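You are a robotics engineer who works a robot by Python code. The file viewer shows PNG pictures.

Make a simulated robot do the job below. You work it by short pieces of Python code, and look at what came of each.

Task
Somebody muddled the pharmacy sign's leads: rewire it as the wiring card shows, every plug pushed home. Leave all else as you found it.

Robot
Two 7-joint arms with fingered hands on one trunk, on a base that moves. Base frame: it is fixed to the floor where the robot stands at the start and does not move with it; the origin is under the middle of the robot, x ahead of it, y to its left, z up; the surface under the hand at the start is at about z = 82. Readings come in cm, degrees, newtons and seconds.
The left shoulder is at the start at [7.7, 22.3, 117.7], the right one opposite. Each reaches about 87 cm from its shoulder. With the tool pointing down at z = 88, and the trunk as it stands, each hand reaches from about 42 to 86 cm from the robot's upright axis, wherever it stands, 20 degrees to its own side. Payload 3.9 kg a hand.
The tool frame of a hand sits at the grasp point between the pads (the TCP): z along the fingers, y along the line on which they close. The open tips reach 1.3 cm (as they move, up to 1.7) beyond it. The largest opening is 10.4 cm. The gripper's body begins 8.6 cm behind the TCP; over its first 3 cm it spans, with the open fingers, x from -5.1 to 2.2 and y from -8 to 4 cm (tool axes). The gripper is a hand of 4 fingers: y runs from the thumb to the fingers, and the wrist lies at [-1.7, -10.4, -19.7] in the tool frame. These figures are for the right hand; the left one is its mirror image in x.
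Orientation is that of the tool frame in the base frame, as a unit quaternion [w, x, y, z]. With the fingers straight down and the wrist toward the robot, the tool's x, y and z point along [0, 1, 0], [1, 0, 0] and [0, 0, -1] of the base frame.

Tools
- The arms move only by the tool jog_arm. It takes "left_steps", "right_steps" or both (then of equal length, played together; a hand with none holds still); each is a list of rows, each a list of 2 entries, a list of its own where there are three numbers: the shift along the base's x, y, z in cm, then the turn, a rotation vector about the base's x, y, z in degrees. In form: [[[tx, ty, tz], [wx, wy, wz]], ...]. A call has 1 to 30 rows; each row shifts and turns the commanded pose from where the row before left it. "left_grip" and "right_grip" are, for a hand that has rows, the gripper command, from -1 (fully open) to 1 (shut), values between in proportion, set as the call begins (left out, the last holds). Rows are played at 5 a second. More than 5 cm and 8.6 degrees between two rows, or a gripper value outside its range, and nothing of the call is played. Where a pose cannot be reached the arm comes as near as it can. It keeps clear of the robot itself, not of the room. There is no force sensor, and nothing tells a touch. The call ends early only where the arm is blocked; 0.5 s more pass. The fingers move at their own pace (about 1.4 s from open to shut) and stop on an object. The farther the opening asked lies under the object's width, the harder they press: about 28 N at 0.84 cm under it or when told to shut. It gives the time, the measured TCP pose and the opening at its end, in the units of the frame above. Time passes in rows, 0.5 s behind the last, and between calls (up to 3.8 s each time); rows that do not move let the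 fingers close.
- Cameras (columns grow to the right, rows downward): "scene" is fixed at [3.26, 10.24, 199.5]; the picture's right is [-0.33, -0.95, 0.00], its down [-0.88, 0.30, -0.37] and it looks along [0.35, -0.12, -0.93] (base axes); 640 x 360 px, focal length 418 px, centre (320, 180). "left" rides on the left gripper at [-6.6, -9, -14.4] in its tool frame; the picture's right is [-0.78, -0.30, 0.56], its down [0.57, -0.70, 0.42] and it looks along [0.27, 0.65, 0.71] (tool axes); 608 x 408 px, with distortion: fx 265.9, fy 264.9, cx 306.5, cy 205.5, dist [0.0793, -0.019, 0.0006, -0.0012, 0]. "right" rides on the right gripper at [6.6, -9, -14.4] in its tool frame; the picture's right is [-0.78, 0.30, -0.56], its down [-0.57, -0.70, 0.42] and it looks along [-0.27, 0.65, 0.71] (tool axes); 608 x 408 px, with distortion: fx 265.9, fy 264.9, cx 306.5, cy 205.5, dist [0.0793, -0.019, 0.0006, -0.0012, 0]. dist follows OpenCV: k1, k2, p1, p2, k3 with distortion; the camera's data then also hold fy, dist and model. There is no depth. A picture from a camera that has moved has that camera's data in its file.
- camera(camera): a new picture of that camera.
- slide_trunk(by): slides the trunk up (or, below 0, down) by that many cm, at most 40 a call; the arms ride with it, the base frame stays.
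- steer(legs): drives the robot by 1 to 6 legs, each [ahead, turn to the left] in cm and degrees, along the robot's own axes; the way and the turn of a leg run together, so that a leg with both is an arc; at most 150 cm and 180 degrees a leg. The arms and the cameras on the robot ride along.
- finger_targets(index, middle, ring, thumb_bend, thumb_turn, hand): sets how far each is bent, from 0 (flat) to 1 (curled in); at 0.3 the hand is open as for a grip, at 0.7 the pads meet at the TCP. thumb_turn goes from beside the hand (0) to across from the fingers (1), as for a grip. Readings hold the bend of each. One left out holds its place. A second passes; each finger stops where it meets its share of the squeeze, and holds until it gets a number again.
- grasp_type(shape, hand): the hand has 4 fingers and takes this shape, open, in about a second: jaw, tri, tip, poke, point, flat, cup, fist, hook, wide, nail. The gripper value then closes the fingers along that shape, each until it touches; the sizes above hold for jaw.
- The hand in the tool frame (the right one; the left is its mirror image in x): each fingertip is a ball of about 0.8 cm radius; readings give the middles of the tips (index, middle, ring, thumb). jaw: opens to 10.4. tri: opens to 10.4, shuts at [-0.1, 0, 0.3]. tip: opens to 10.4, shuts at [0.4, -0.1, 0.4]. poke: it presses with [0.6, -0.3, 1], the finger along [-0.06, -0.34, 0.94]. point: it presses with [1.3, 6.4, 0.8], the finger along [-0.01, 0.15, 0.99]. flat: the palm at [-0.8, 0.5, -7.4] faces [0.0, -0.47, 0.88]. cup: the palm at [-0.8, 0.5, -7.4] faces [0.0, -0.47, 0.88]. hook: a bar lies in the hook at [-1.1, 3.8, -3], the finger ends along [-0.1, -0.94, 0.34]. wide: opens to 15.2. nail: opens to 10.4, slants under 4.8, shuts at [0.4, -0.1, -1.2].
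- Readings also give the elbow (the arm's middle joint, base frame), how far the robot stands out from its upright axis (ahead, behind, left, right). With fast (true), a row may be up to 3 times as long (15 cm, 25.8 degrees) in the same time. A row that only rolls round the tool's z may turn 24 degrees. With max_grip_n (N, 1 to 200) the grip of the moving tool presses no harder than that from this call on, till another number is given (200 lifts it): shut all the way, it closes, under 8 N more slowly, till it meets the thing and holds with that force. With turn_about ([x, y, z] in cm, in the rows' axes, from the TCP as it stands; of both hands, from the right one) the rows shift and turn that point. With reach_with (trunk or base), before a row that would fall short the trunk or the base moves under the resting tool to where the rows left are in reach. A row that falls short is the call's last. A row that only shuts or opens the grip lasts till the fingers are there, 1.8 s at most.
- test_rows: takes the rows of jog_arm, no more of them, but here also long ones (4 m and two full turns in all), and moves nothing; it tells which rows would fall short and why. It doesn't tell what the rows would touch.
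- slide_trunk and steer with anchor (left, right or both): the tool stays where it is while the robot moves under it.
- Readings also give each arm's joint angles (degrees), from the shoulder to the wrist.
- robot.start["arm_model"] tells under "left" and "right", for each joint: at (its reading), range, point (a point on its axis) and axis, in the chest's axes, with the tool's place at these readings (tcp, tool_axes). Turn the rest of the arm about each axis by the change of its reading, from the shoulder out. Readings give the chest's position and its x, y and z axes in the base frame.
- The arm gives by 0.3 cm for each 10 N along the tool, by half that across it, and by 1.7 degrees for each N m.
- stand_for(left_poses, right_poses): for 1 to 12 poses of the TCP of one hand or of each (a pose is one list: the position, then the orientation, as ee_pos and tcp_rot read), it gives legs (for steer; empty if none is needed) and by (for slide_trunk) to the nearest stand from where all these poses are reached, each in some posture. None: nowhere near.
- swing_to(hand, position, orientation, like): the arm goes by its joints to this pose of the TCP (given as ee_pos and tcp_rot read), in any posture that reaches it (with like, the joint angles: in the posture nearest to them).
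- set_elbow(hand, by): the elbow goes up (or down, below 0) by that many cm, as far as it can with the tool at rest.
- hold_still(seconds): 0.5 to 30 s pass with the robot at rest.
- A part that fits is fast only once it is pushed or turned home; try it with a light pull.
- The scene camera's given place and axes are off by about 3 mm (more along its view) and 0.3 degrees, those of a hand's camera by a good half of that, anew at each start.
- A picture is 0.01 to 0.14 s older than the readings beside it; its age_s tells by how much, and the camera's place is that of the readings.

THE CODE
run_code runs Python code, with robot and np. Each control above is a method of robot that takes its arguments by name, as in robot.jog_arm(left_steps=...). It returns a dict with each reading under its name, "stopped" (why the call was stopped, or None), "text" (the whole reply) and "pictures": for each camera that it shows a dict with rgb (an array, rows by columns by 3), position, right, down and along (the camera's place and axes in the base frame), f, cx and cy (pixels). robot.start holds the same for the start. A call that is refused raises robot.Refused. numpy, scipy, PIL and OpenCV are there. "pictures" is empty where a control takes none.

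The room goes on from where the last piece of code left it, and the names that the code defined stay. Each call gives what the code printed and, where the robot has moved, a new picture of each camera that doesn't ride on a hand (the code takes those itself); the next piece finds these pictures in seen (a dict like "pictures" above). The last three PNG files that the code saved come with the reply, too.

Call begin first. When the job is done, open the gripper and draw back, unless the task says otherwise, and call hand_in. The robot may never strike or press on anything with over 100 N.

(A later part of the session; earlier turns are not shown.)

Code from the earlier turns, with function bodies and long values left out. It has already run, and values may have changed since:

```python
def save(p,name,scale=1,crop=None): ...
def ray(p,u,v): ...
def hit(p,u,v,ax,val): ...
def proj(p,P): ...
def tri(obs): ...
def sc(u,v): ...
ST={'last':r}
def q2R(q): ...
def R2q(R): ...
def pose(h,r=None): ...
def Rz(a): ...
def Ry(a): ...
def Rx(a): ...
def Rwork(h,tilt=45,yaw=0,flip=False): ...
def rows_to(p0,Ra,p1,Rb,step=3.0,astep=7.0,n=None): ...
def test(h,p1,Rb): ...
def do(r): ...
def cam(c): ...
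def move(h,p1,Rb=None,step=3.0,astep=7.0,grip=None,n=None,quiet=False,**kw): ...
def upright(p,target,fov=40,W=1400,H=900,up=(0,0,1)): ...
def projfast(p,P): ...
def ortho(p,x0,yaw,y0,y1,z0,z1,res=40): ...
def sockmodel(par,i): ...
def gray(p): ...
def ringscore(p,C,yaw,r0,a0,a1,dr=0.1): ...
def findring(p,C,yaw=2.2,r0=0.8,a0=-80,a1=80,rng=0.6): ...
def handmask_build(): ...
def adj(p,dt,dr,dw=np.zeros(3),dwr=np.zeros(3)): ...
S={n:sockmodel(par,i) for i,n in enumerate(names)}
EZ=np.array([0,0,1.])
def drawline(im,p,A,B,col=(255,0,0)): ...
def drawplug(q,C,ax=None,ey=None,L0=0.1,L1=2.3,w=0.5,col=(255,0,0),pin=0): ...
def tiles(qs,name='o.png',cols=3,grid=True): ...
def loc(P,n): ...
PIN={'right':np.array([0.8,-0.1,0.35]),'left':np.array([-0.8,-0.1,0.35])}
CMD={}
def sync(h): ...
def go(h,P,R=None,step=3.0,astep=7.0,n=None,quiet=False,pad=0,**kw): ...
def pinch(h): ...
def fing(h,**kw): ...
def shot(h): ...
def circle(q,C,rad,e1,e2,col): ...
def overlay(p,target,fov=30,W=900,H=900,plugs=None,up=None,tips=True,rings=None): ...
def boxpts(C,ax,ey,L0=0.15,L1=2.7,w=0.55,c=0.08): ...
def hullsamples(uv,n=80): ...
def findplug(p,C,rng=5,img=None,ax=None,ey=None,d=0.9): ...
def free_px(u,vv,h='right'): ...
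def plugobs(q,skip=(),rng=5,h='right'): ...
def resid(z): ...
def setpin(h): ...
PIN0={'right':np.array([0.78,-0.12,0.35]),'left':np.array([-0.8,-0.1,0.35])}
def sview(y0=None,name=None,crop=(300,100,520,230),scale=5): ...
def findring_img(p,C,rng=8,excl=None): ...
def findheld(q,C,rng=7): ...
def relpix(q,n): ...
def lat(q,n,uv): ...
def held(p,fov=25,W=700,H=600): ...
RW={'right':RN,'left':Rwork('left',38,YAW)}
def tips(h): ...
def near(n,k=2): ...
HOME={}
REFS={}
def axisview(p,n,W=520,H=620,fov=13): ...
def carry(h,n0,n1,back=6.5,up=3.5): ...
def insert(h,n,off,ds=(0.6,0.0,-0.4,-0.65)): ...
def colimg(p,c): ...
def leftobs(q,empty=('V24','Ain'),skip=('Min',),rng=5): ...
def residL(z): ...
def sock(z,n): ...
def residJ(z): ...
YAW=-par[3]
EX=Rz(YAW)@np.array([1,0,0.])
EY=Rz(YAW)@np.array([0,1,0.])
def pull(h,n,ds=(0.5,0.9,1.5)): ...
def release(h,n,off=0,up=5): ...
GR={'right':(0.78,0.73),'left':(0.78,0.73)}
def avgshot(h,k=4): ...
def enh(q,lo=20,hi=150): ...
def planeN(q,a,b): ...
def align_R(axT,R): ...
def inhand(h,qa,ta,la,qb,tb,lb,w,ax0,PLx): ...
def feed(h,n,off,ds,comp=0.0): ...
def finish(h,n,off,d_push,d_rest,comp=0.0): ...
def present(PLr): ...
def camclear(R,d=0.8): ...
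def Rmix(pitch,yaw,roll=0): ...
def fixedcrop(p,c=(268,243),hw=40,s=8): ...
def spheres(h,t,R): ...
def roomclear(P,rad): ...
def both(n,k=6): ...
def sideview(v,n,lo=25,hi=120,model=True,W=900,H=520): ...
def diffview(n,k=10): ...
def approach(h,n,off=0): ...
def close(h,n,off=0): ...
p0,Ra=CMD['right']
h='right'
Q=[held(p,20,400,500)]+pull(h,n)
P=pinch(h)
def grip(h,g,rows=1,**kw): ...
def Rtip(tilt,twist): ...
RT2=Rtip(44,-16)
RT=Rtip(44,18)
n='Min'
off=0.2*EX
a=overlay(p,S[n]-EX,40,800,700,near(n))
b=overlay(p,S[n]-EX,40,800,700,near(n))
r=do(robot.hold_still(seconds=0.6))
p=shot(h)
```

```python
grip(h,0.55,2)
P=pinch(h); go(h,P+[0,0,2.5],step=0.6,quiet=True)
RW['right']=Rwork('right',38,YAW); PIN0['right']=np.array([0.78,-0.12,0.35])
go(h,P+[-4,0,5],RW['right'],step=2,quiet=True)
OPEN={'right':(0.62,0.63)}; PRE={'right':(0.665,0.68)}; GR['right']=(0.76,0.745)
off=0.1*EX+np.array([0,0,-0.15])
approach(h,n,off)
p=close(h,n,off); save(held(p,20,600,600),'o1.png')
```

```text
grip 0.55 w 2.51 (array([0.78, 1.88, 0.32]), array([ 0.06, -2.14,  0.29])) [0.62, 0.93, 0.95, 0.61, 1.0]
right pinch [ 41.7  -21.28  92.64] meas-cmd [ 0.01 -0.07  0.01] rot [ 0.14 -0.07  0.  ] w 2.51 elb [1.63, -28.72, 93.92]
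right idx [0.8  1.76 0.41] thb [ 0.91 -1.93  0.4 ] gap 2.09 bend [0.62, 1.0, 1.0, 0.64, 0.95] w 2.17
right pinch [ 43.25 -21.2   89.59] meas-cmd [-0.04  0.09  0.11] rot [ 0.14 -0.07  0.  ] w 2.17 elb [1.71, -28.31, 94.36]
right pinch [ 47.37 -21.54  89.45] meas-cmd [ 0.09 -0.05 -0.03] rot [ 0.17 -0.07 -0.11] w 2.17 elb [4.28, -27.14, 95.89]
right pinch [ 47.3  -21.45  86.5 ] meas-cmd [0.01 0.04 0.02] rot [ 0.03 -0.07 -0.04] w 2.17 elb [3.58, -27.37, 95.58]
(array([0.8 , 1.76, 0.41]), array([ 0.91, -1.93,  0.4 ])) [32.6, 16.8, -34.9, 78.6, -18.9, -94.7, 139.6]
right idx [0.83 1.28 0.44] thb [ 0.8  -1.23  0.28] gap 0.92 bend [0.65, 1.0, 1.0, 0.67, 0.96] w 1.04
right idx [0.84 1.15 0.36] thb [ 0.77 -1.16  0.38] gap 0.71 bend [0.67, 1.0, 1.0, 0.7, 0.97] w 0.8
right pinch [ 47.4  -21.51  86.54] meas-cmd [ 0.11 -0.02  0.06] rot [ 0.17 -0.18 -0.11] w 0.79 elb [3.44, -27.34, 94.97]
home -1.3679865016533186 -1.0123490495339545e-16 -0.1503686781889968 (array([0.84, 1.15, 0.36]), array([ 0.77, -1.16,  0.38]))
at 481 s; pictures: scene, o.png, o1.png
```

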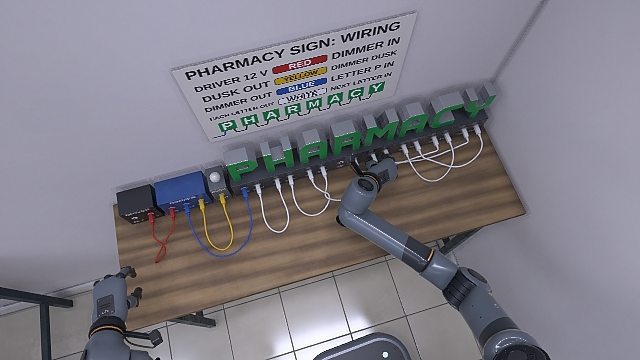

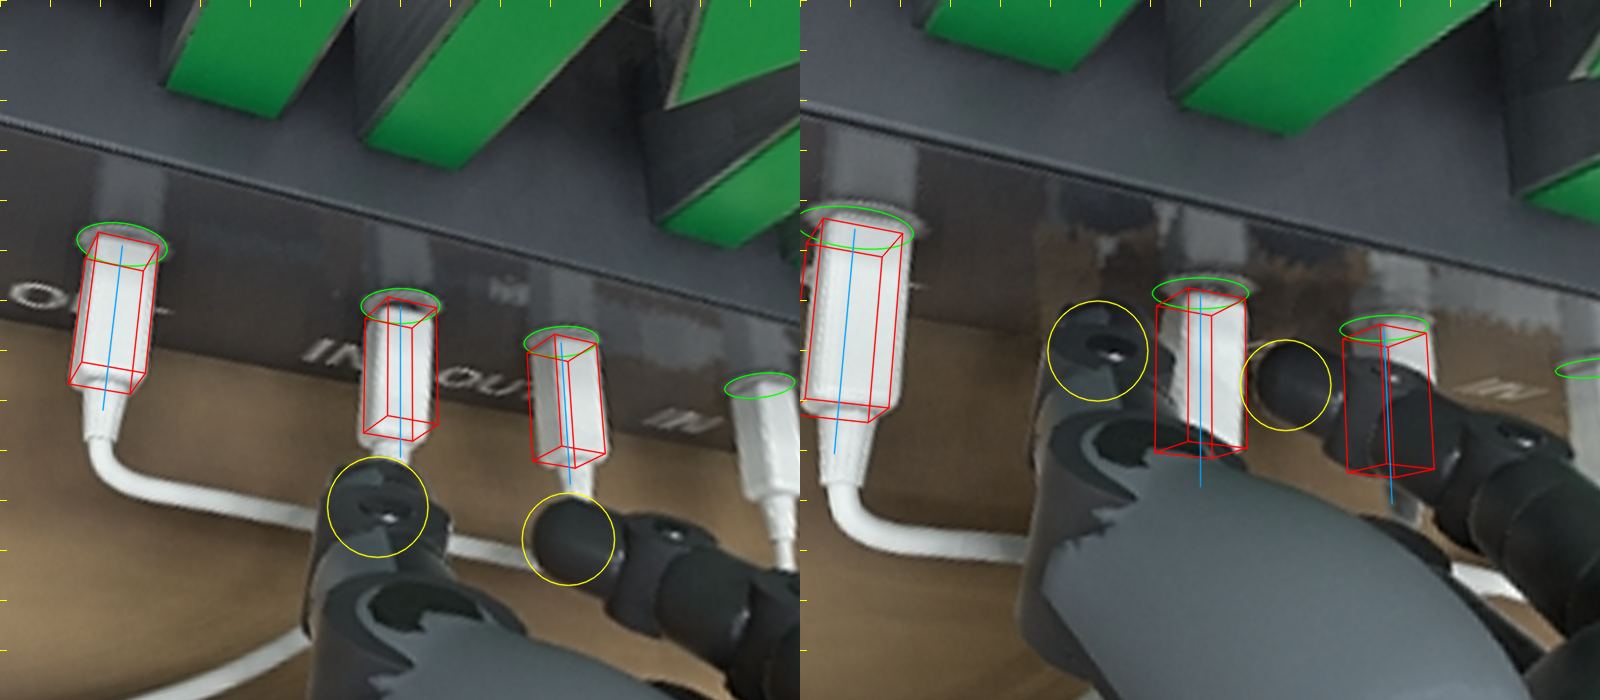

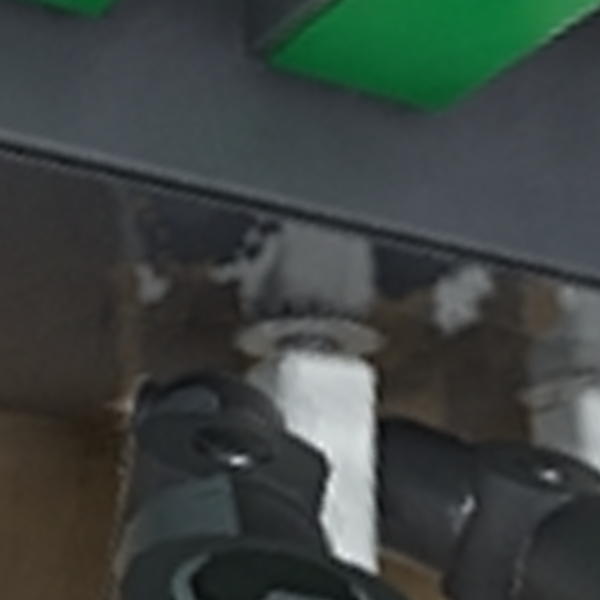

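```python
def nudge(h,n,off,target=0.22):
    base=S[n]-1.5*EX+off
    for k in range(4):
        i,t=tips(h); c=(i[1]+t[1])/2
        if c>=target-0.06: break
        PIN[h]=np.array([PIN0[h][0],PIN0[h][1]+0.35+0.12*k,PIN0[h][2]]); go(h,base,step=0.1,pad=1,quiet=True); print('nudge',tips(h),ST['last'][h+'_width'])
    c=setpin(h).copy(); PIN[h]=np.array([PIN0[h][0],c[1],PIN0[h][2]]); go(h,base,step=0.2)
    PIN[h]=c; HOME[h]=pinch(h)-S[n]; print('home',HOME[h]@EX,HOME[h]@EY,HOME[h][2],tips(h),ST['last'][h+'_width'])
nudge(h,n,off)
HOME[h]=HOME[h]+0.15*EX
Q=[held(shot(h),20,400,500)]+pull(h,n,(0.6,1.0,1.5)); tiles(Q,cols=4)
save(axisview(REFS[h],n),'o1.png')
```

```text
nudge (array([0.84, 1.15, 0.36]), array([ 0.77, -1.16,  0.38])) 0.79
nudge (array([0.77, 1.26, 0.38]), array([ 0.77, -1.16,  0.38])) 0.79
nudge (array([0.77, 1.26, 0.38]), array([ 0.77, -1.02,  0.42])) 0.79
nudge (array([0.77, 1.26, 0.38]), array([ 0.77, -1.02,  0.42])) 0.79
right pinch [ 47.24 -21.54  86.56] meas-cmd [-0.05 -0.05  0.08] rot [ 0.14 -0.07  0.  ] w 0.8 elb [3.46, -26.91, 95.39]
home -1.3770970337697879 9.365929585260216e-16 -0.19555715243359373 (array([0.77, 1.26, 0.38]), array([ 0.77, -1.02,  0.42])) 0.8
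right pinch [ 47.26 -21.51  86.31] meas-cmd [ 0.39 -0.04 -0.12] rot [ 0.2  -0.18  0.15] w 0.84 elb [3.65, -27.11, 95.32]
0.6 (array([0.77, 1.26, 0.38]), array([ 0.94, -1.08,  0.4 ]))
right pinch [ 46.48 -21.45  86.32] meas-cmd [ 0.01 -0.   -0.11] rot [ 0.1  -0.07  0.11] w 0.81 elb [3.17, -27.29, 95.02]
1.0 (array([0.77, 1.26, 0.38]), array([ 0.81, -1.04,  0.44]))
right pinch [ 45.85 -21.54  86.35] meas-cmd [-0.12 -0.12 -0.08] rot [ 0.1  -0.07  0.11] w 0.81 elb [2.54, -27.38, 94.97]
1.5 (array([0.77, 1.26, 0.38]), array([ 0.81, -1.04,  0.44]))
axisview Min score 95 px per mm 12.1 side [ 0.04  0.85 -0.52] ring shift [-3.4 -1. ]
at 488 s; pictures: scene, o.png, o1.png
```

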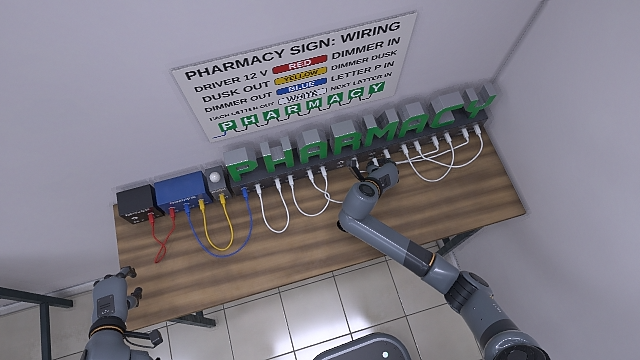

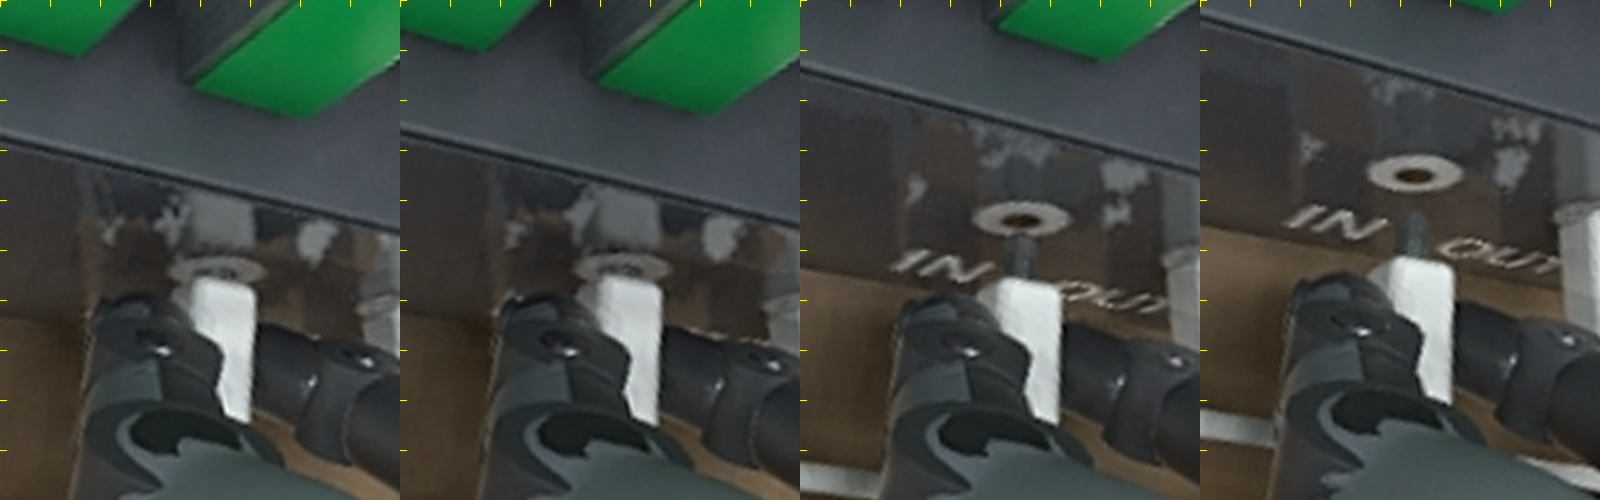

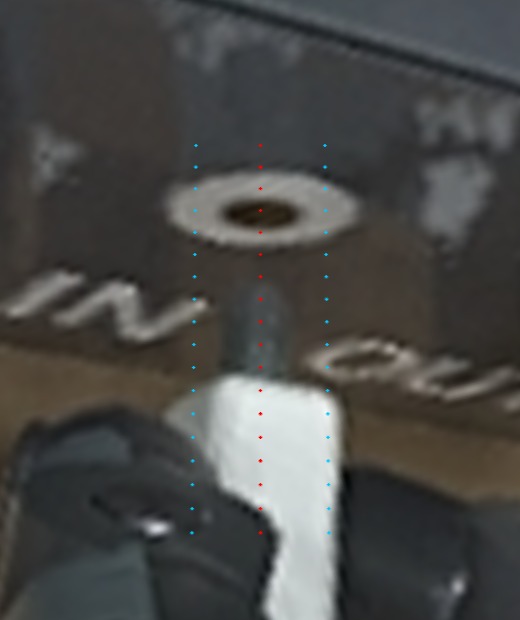

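```python
def transfer(h,n0,n1,back=5.5,up=2.6):
    ref=REFS[h]; a=axisview(ref,n0)
    carry(h,n0,n1,back,up); go(h,S[n1]+HOME[h]-1.5*EX,step=0.5); p=avgshot(h,2); b=axisview(p,n1)
    e,side,_=lat(p,n1,relpix(ref,n0)[0]); print('shift to match exit view: x %.2f side %.2f'%tuple(e),tips(h),ST['last'][h+'_width'])
    tiles([a,b],cols=2); tiles([fixedcrop(x,hw=33) for x in (ref,p)],'o1.png',cols=2); return e,side
e,side=transfer(h,'Min','Rin')
```

```text
axisview Min score 95 px per mm 12.1 side [ 0.04  0.85 -0.52] ring shift [-3.4 -1. ]
right pinch [ 46.42 -11.74  86.61] meas-cmd [-0.04 -0.1   0.18] rot [ 0.1  -0.07  0.11] w 0.81 elb [4.94, -20.84, 96.12]
axisview Rin score 103 px per mm 11.9 side [ 0.04  0.85 -0.52] ring shift [-1.6  0.8]
shift to match exit view: x 0.15 side 0.05 (array([0.77, 1.26, 0.38]), array([ 0.74, -1.18,  0.45])) 0.81
at 493 s; pictures: scene, o.png, o1.png
```

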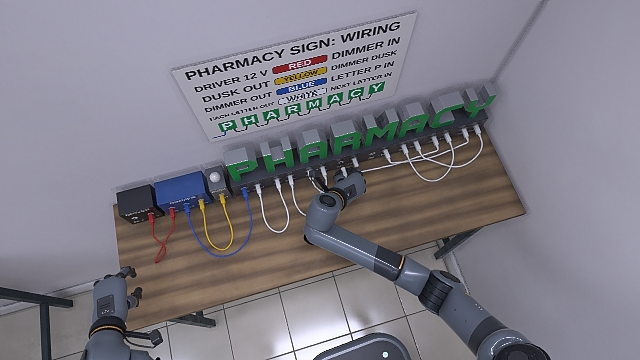

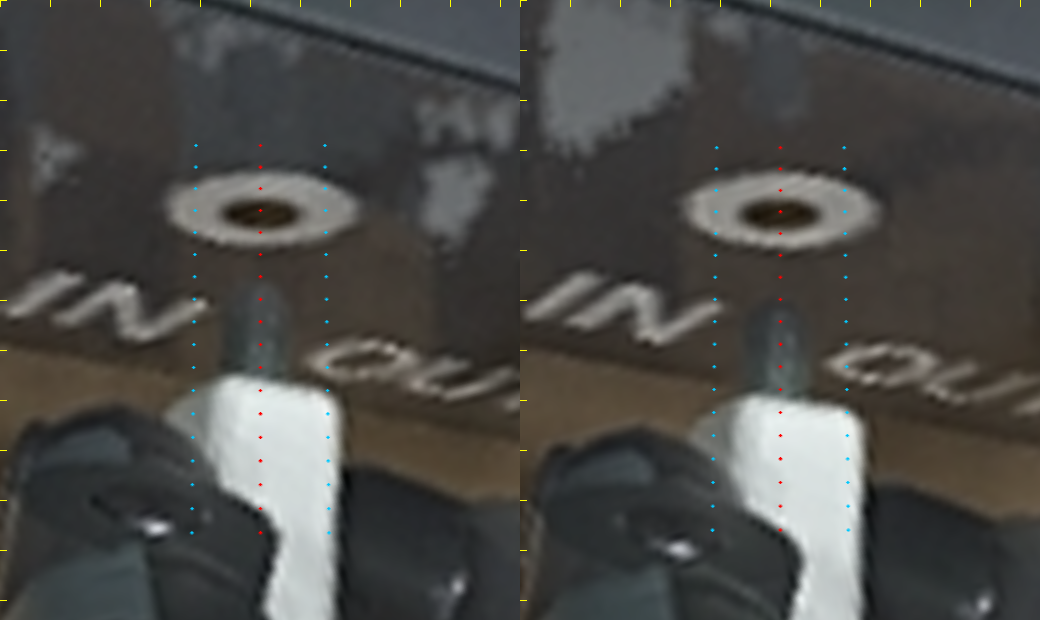

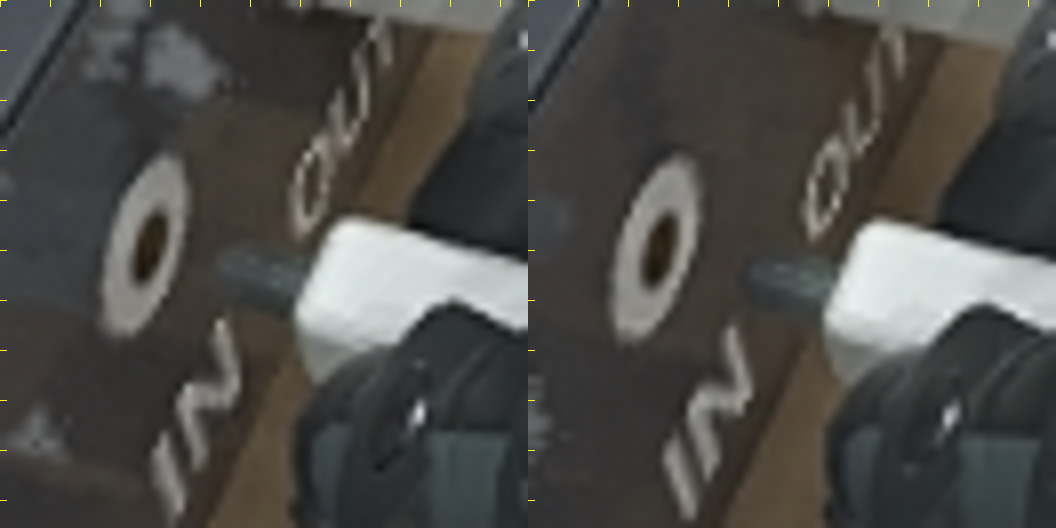

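```python
def push(h,n,off,ds,comp=0.1):
    Q=[]
    for d in ds:
        go(h,S[n]+HOME[h]-d*EX+off+comp*max(0,min(0.5-d,1.0))*EY,step=0.12); print(d,tips(h))
        Q.append(held(shot(h),13,400,600))
        if ST['last'][h+'_width']<0.62: print('slip?'); break
    return Q
OFF=np.array([0,0,-0.07])-0.05*EY+0.1*EX
tiles(push(h,'Rin',OFF,(0.9,0.6,0.3)),cols=3)
```

```text
right pinch [ 47.03 -11.75  86.41] meas-cmd [-0.12 -0.03  0.05] rot [ 0.1  -0.07  0.11] w 0.81 elb [5.65, -20.77, 96.34]
0.9 (array([0.77, 1.26, 0.38]), array([ 0.74, -1.18,  0.45]))
right pinch [ 47.34 -11.64  86.42] meas-cmd [-0.11  0.1   0.06] rot [ 0.14 -0.07  0.  ] w 0.81 elb [5.9, -20.44, 96.58]
0.6 (array([0.77, 1.26, 0.38]), array([ 0.59, -1.09,  0.39]))
right pinch [ 47.51 -11.66  86.48] meas-cmd [-0.24  0.07  0.12] rot [ 0.14 -0.07  0.  ] w 0.81 elb [5.82, -20.58, 96.44]
0.3 (array([0.77, 1.26, 0.38]), array([ 0.59, -1.09,  0.39]))
at 496 s; pictures: scene, o.png
```

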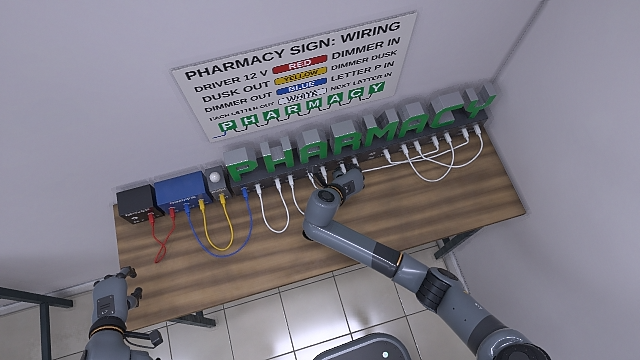

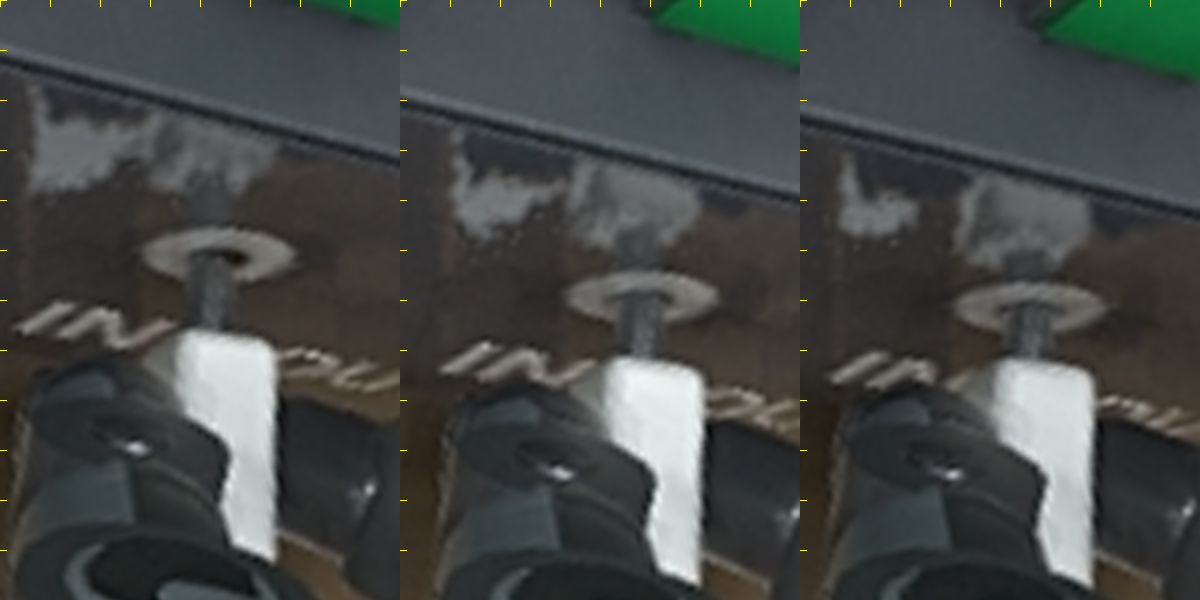

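```python
OFF=OFF-0.05*EY
tiles(push(h,'Rin',OFF,(0.0,-0.25,-0.45,-0.62),0.05),cols=4)
```

```text
right pinch [ 47.72 -11.65  86.38] meas-cmd [-0.33  0.14  0.02] rot [ 0.17 -0.07 -0.11] w 0.8 elb [5.97, -20.39, 96.86]
0.0 (array([0.77, 1.26, 0.38]), array([ 0.69, -1.01,  0.4 ]))
right pinch [ 47.85 -11.81  86.55] meas-cmd [-0.45 -0.01  0.19] rot [ 0.1  -0.07 -0.25] w 0.8 elb [6.47, -20.27, 96.93]
-0.25 (array([0.77, 1.26, 0.38]), array([ 0.69, -1.01,  0.4 ]))
right pinch [ 48.06 -11.7   86.49] meas-cmd [-0.44  0.1   0.13] rot [ 0.1  -0.07 -0.25] w 0.8 elb [6.19, -20.39, 97.14]
-0.45 (array([0.77, 1.26, 0.38]), array([ 0.51, -0.95,  0.41]))
right pinch [ 48.37 -11.77  86.53] meas-cmd [-0.3   0.03  0.17] rot [ 0.1  -0.07 -0.25] w 0.8 elb [6.59, -19.96, 97.07]
-0.62 (array([0.77, 1.26, 0.38]), array([ 0.51, -0.95,  0.41]))
at 499 s; pictures: scene, o.png
```

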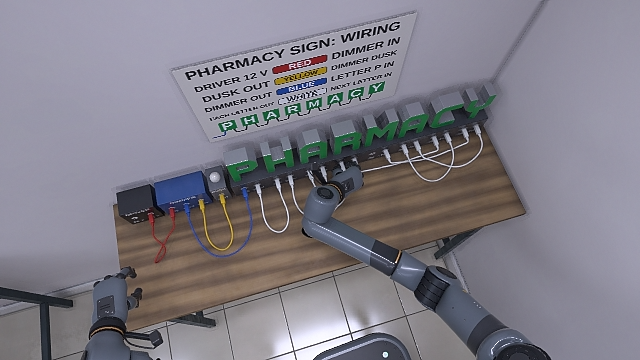

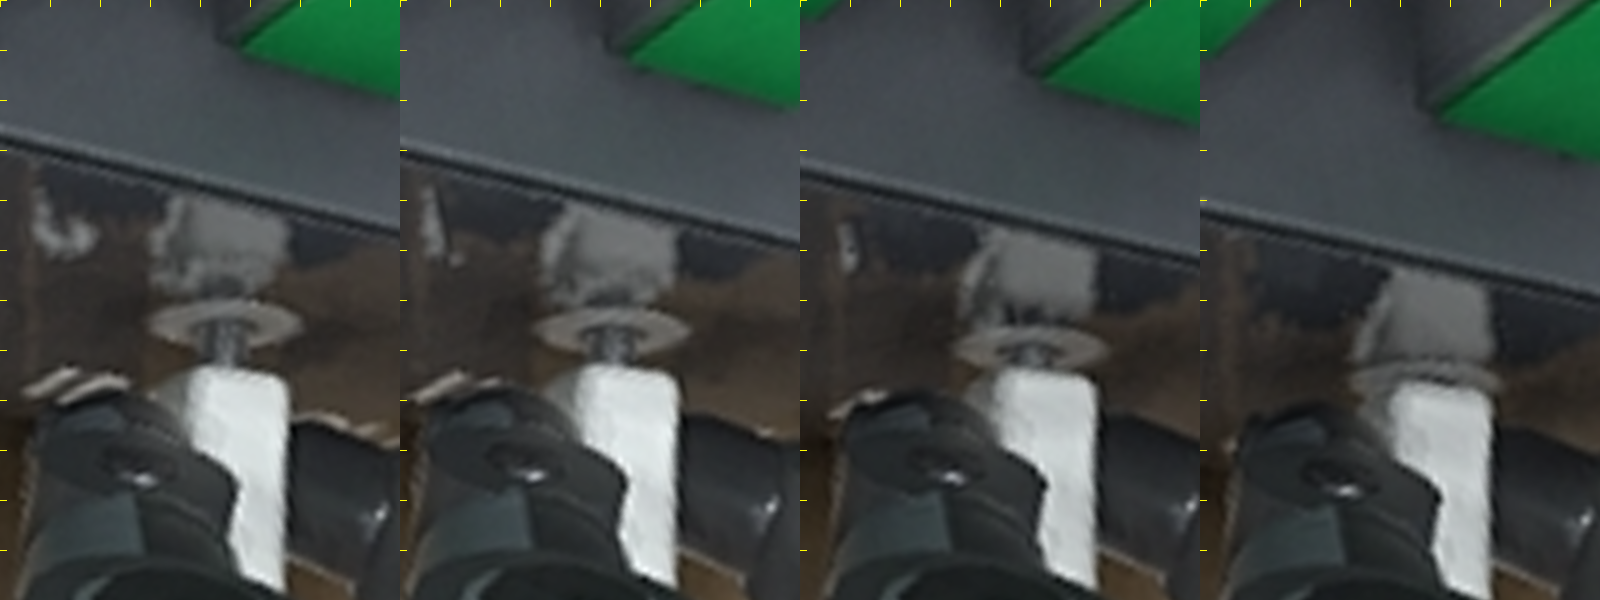

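```python
def seat(h,n,off,dp,dr,name='o1.png'):
    go(h,S[n]+HOME[h]-dp*EX+off+0.05*EY,step=0.1); a=held(shot(h),13,400,700)
    go(h,S[n]+HOME[h]-dr*EX+off,step=0.15,quiet=True)
    setpin(h); HOME[h]=pinch(h)-S[n]-0.15*EX
    release(h,n); fing(h,index=0.62,thumb_bend=0.63); p=avgshot(h,2)
    b=upright(p,S[n]-EX,40,1000,700,up=EX); save(np.hstack([a['rgb'],b['rgb']]),name)
seat(h,'Rin',OFF,-0.85,-0.3)
n='Cin'; off=0.15*EX+np.array([0,0,-0.15])
approach(h,n,off)
p=close(h,n,off); nudge(h,n,off,0.15)
```

```text
right pinch [ 48.38 -11.79  86.53] meas-cmd [-0.52  0.03  0.17] rot [-0.    0.04 -0.29] w 0.81 elb [6.65, -20.06, 97.26]
right idx [0.85 1.9  0.43] thb [ 0.8  -1.99  0.27] gap 2.29 bend [0.61, 1.0, 1.0, 0.62, 0.95] w 2.38
right idx [0.84 1.83 0.4 ] thb [ 0.8  -1.93  0.36] gap 2.16 bend [0.62, 1.0, 1.0, 0.62, 0.95] w 2.25
right pinch [ 40.75 -40.89  92.71] meas-cmd [ 0.04 -0.11  0.08] rot [ 0.13 -0.18  0.  ] w 2.25 elb [-4.87, -37.89, 95.22]
right idx [0.84 1.83 0.4 ] thb [ 0.8  -1.93  0.36] gap 2.16 bend [0.62, 1.0, 1.0, 0.62, 0.95] w 2.25
right pinch [ 42.33 -40.95  89.52] meas-cmd [-0.03 -0.09  0.04] rot [ 0.03 -0.07 -0.04] w 2.25 elb [-4.19, -37.41, 95.04]
right pinch [ 46.41 -40.99  89.5 ] meas-cmd [0.05 0.07 0.02] rot [ 0.14 -0.07  0.  ] w 2.25 elb [-0.52, -36.26, 95.89]
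right pinch [ 46.36 -41.02  86.57] meas-cmd [0.   0.04 0.09] rot [ 0.24 -0.07  0.04] w 2.24 elb [-1.16, -36.11, 95.86]
(array([0.84, 1.83, 0.4 ]), array([ 0.8 , -1.93,  0.36])) [22.0, 32.6, -19.9, 84.2, -11.3, -80.1, 128.4]
right idx [0.74 1.29 0.46] thb [ 0.83 -1.34  0.21] gap 1.04 bend [0.66, 1.0, 1.0, 0.65, 0.96] w 1.09
right idx [0.74 1.29 0.46] thb [ 0.77 -1.    0.38] gap 0.69 bend [0.66, 1.0, 1.0, 0.7, 0.97] w 0.8
right pinch [ 46.22 -41.11  86.49] meas-cmd [-0.14 -0.04  0.01] rot [ 0.02 -0.18 -0.04] w 0.8 elb [-0.99, -36.09, 95.96]
home -1.3266039655673698 -5.556218168752863e-15 -0.22055228963562 (array([0.79, 1.31, 0.54]), array([ 0.77, -1.  ,  0.38]))
right pinch [ 46.22 -41.12  86.49] meas-cmd [-0.14 -0.05  0.01] rot [ 0.13 -0.32 -0.  ] w 0.8 elb [-0.99, -36.09, 95.96]
home -1.2822772377141776 2.1701569328720204e-16 -0.23668118289674567 (array([0.79, 1.31, 0.54]), array([ 0.77, -1.  ,  0.38])) 0.8
at 517 s; pictures: scene, o1.png, o.png
```

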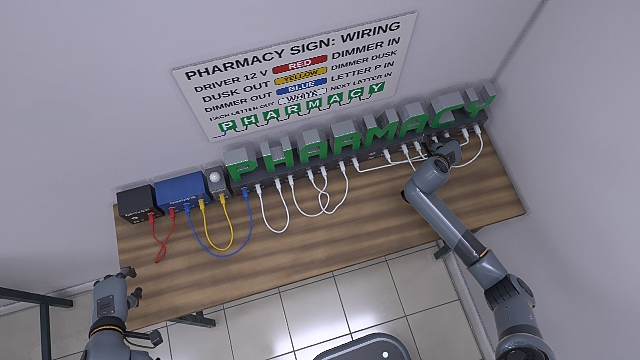

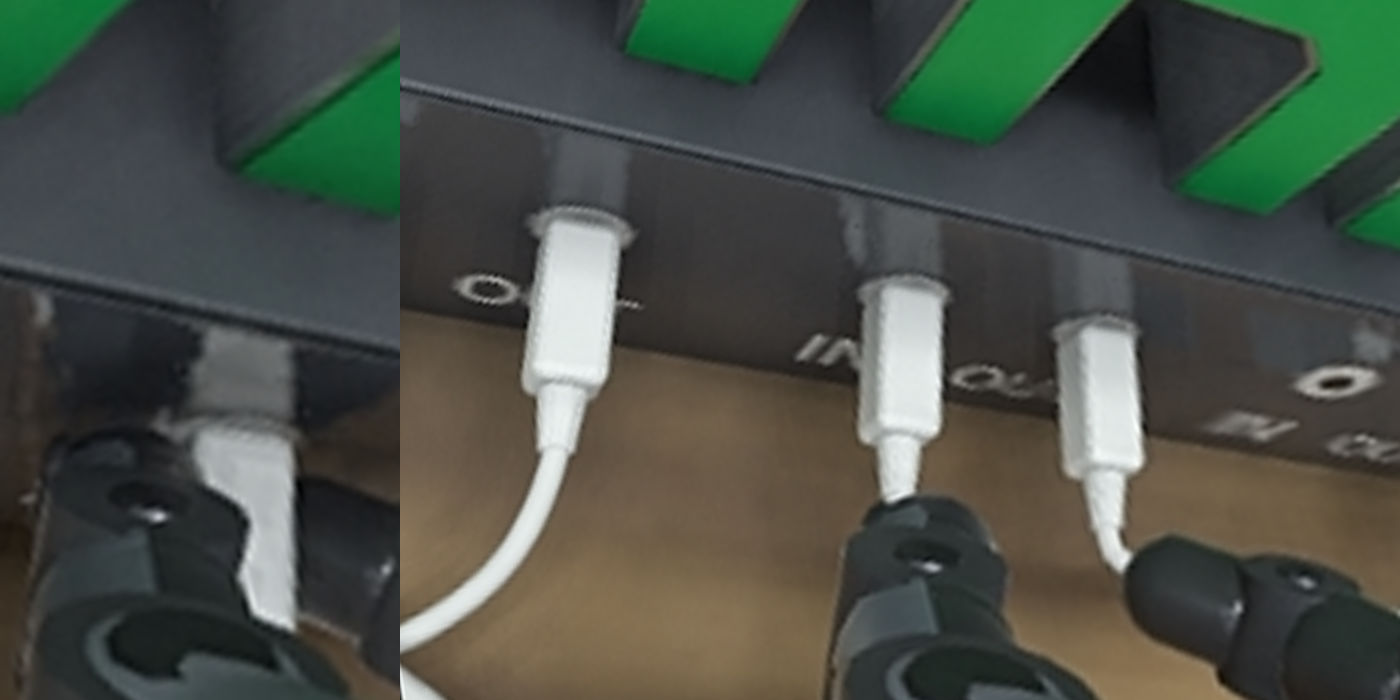

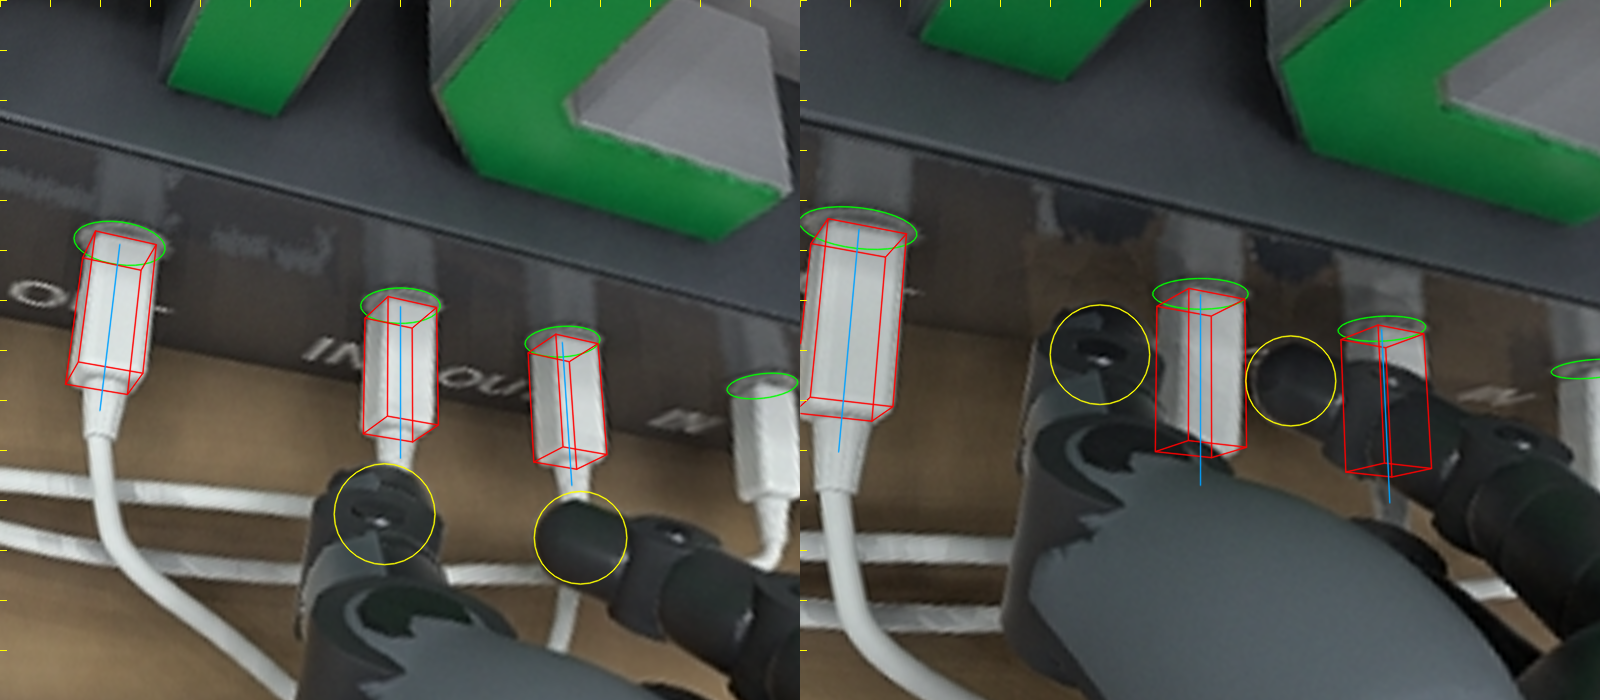

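```python
Q=[held(shot(h),20,400,500)]+pull(h,n,(0.5,0.95,1.5)); tiles(Q,cols=4)
save(axisview(REFS[h],n),'o1.png')
```

```text
right pinch [ 46.31 -40.94  86.4 ] meas-cmd [0.38 0.1  0.01] rot [ 0.13 -0.32 -0.  ] w 0.81 elb [-1.53, -35.78, 95.63]
0.5 (array([0.77, 1.37, 0.54]), array([ 0.9 , -0.84,  0.44]))
right pinch [ 45.97 -40.89  86.27] meas-cmd [ 0.49  0.13 -0.12] rot [ 0.09 -0.32  0.11] w 0.81 elb [-1.54, -36.1, 95.24]
0.95 (array([0.77, 1.37, 0.54]), array([ 0.96, -0.88,  0.43]))
right pinch [ 44.87 -41.07  86.28] meas-cmd [-0.06 -0.08 -0.11] rot [ 0.17 -0.07 -0.11] w 0.8 elb [-2.34, -36.38, 95.56]
1.5 (array([0.77, 1.37, 0.54]), array([ 0.84, -0.9 ,  0.44]))
axisview Cin score 80 px per mm 12.0 side [ 0.04  0.85 -0.53] ring shift [-1.55 -0.9 ]
at 520 s; pictures: scene, o.png, o1.png
```

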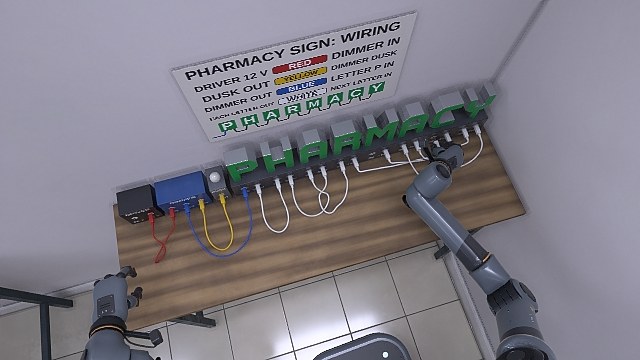

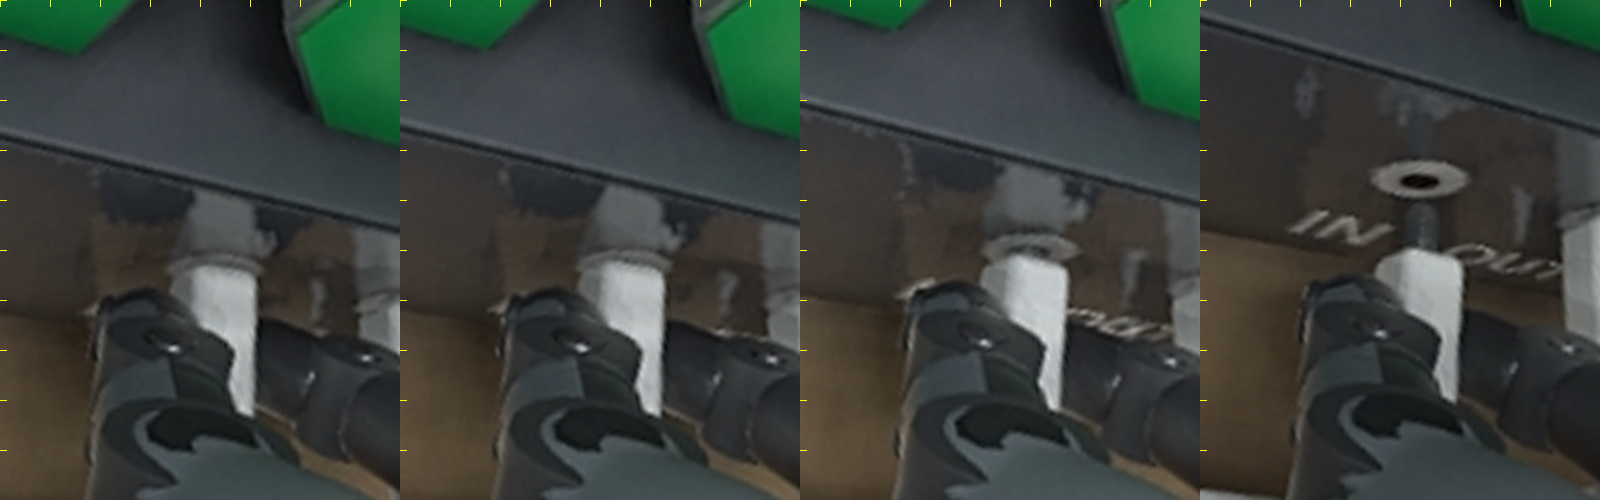

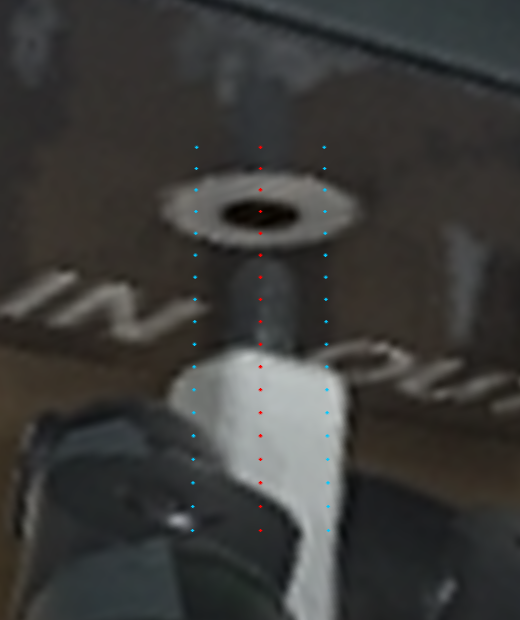

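```python
H=HOME[h]
go(h,S[n]+H-3*EX+0.6*EY+[0,0,1.4],step=0.8,quiet=True)
go(h,S[n]+H-4.5*EX+2.5*EY+[0,0,3],step=1,quiet=True)
go(h,S['Bin']+H-5.5*EX+[0,0,3],step=1.5); p1=shot(h); s1=sview()
go(h,S['Mout']+H-5.5*EX+[0,0,3],step=1.5); p2=shot(h); s2=sview()
tiles([fixedcrop(x,hw=33) for x in (REFS[h],p1,p2)],'o1.png',cols=3); tiles([s1,s2],cols=1,grid=False); save(p2,'r.png',2); print(tips(h))
```

```text
right pinch [ 41.31 -31.01  89.5 ] meas-cmd [-0.12 -0.01  0.11] rot [ 0.06 -0.18 -0.14] w 0.8 elb [-2.7, -33.28, 93.65]
right pinch [ 41.65 -25.31  89.36] meas-cmd [-0.07 -0.1  -0.03] rot [-0.05 -0.17 -0.18] w 0.81 elb [-0.84, -30.45, 93.41]
(array([0.79, 1.59, 0.53]), array([ 0.68, -0.67,  0.45]))
at 526 s; pictures: scene, o1.png, o.png, r.png
```

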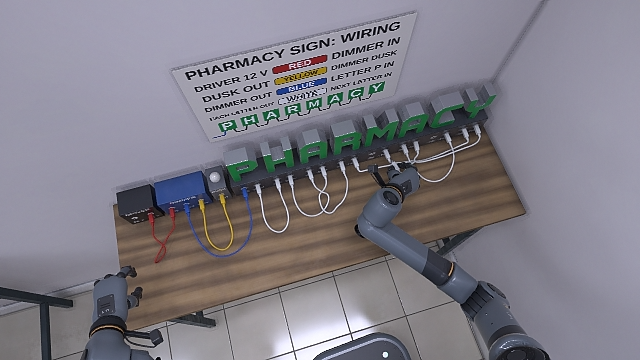

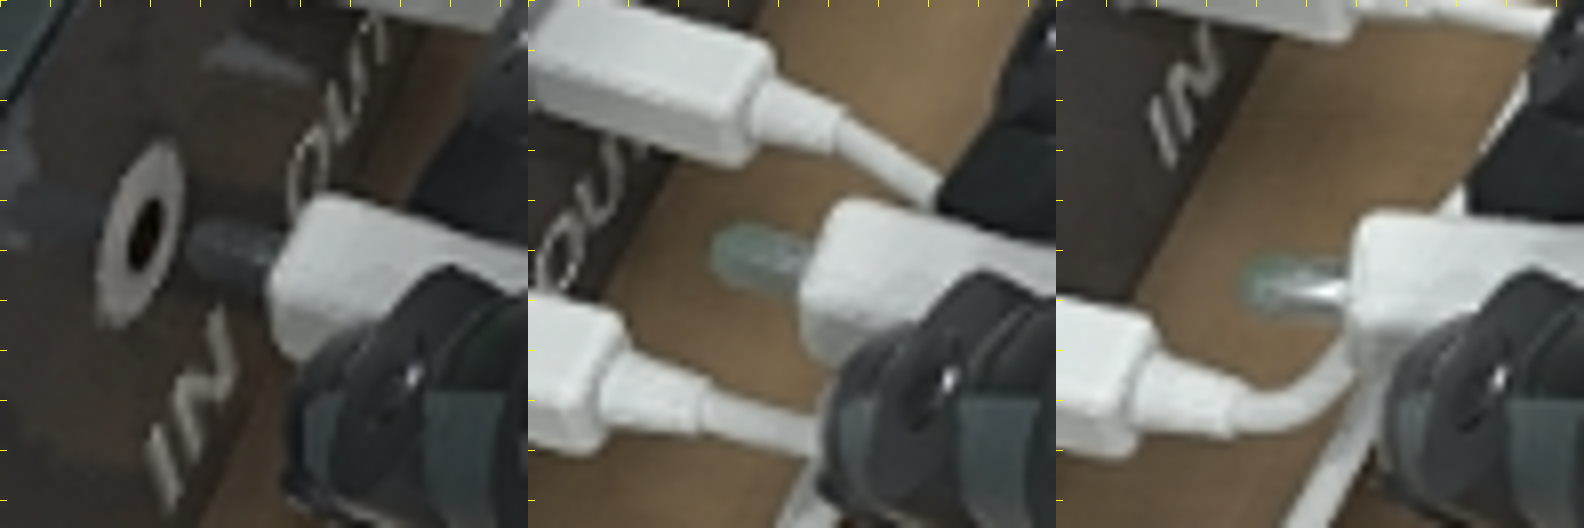

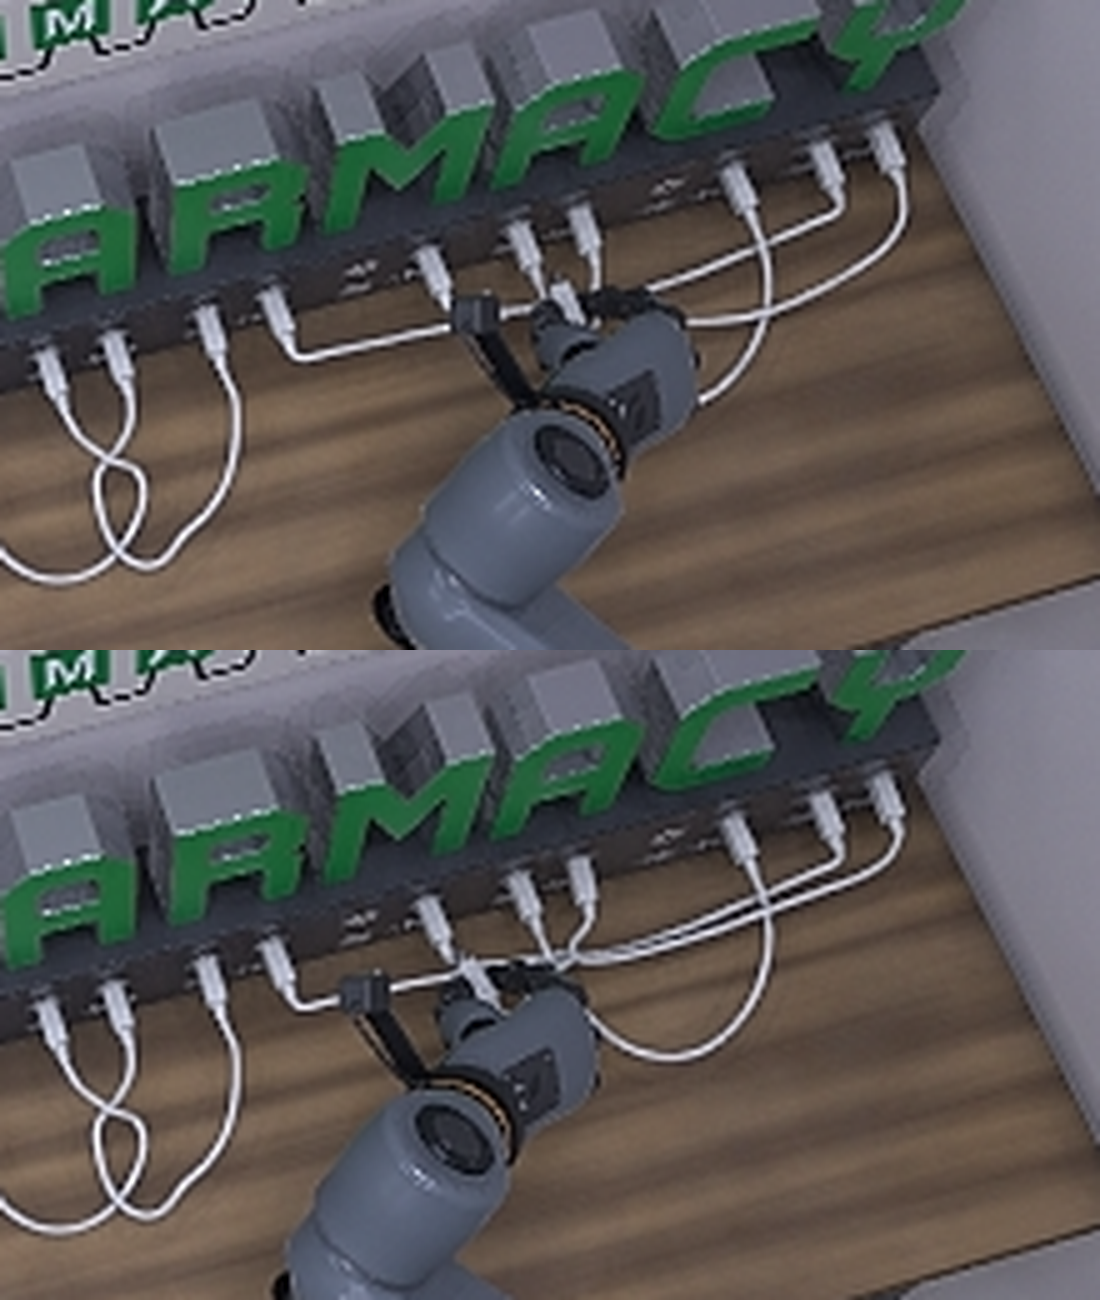

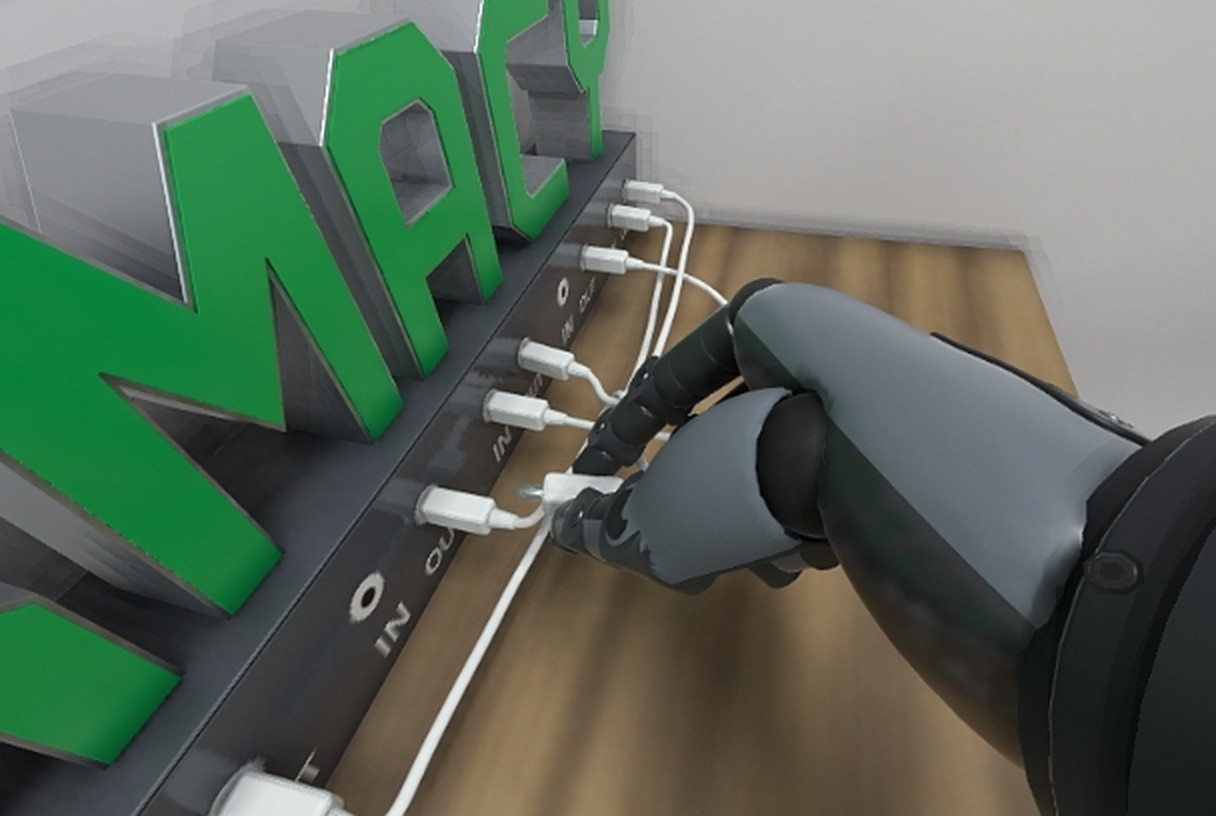

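```python
a=sview(crop=(330,90,560,230),scale=5)
p=avgshot('right',2); save(p,'o1.png',2)
go('right',np.array([41.6,-32,89.4]),step=1.5)
b=sview(crop=(330,90,560,230),scale=5)
p=avgshot('right',2); save(p,'o2.png',2)
print(tips('right'))
save(np.vstack([a['rgb'],b['rgb']]),'o.png')
```

```text
right pinch [ 41.54 -32.02  89.44] meas-cmd [-0.06 -0.02  0.04] rot [ 0.13 -0.18  0.  ] w 0.81 elb [-2.81, -33.82, 93.4]
(array([0.76, 1.53, 0.48]), array([ 0.78, -0.78,  0.43]))
at 528 s; pictures: scene, o1.png, o2.png, o.png
```

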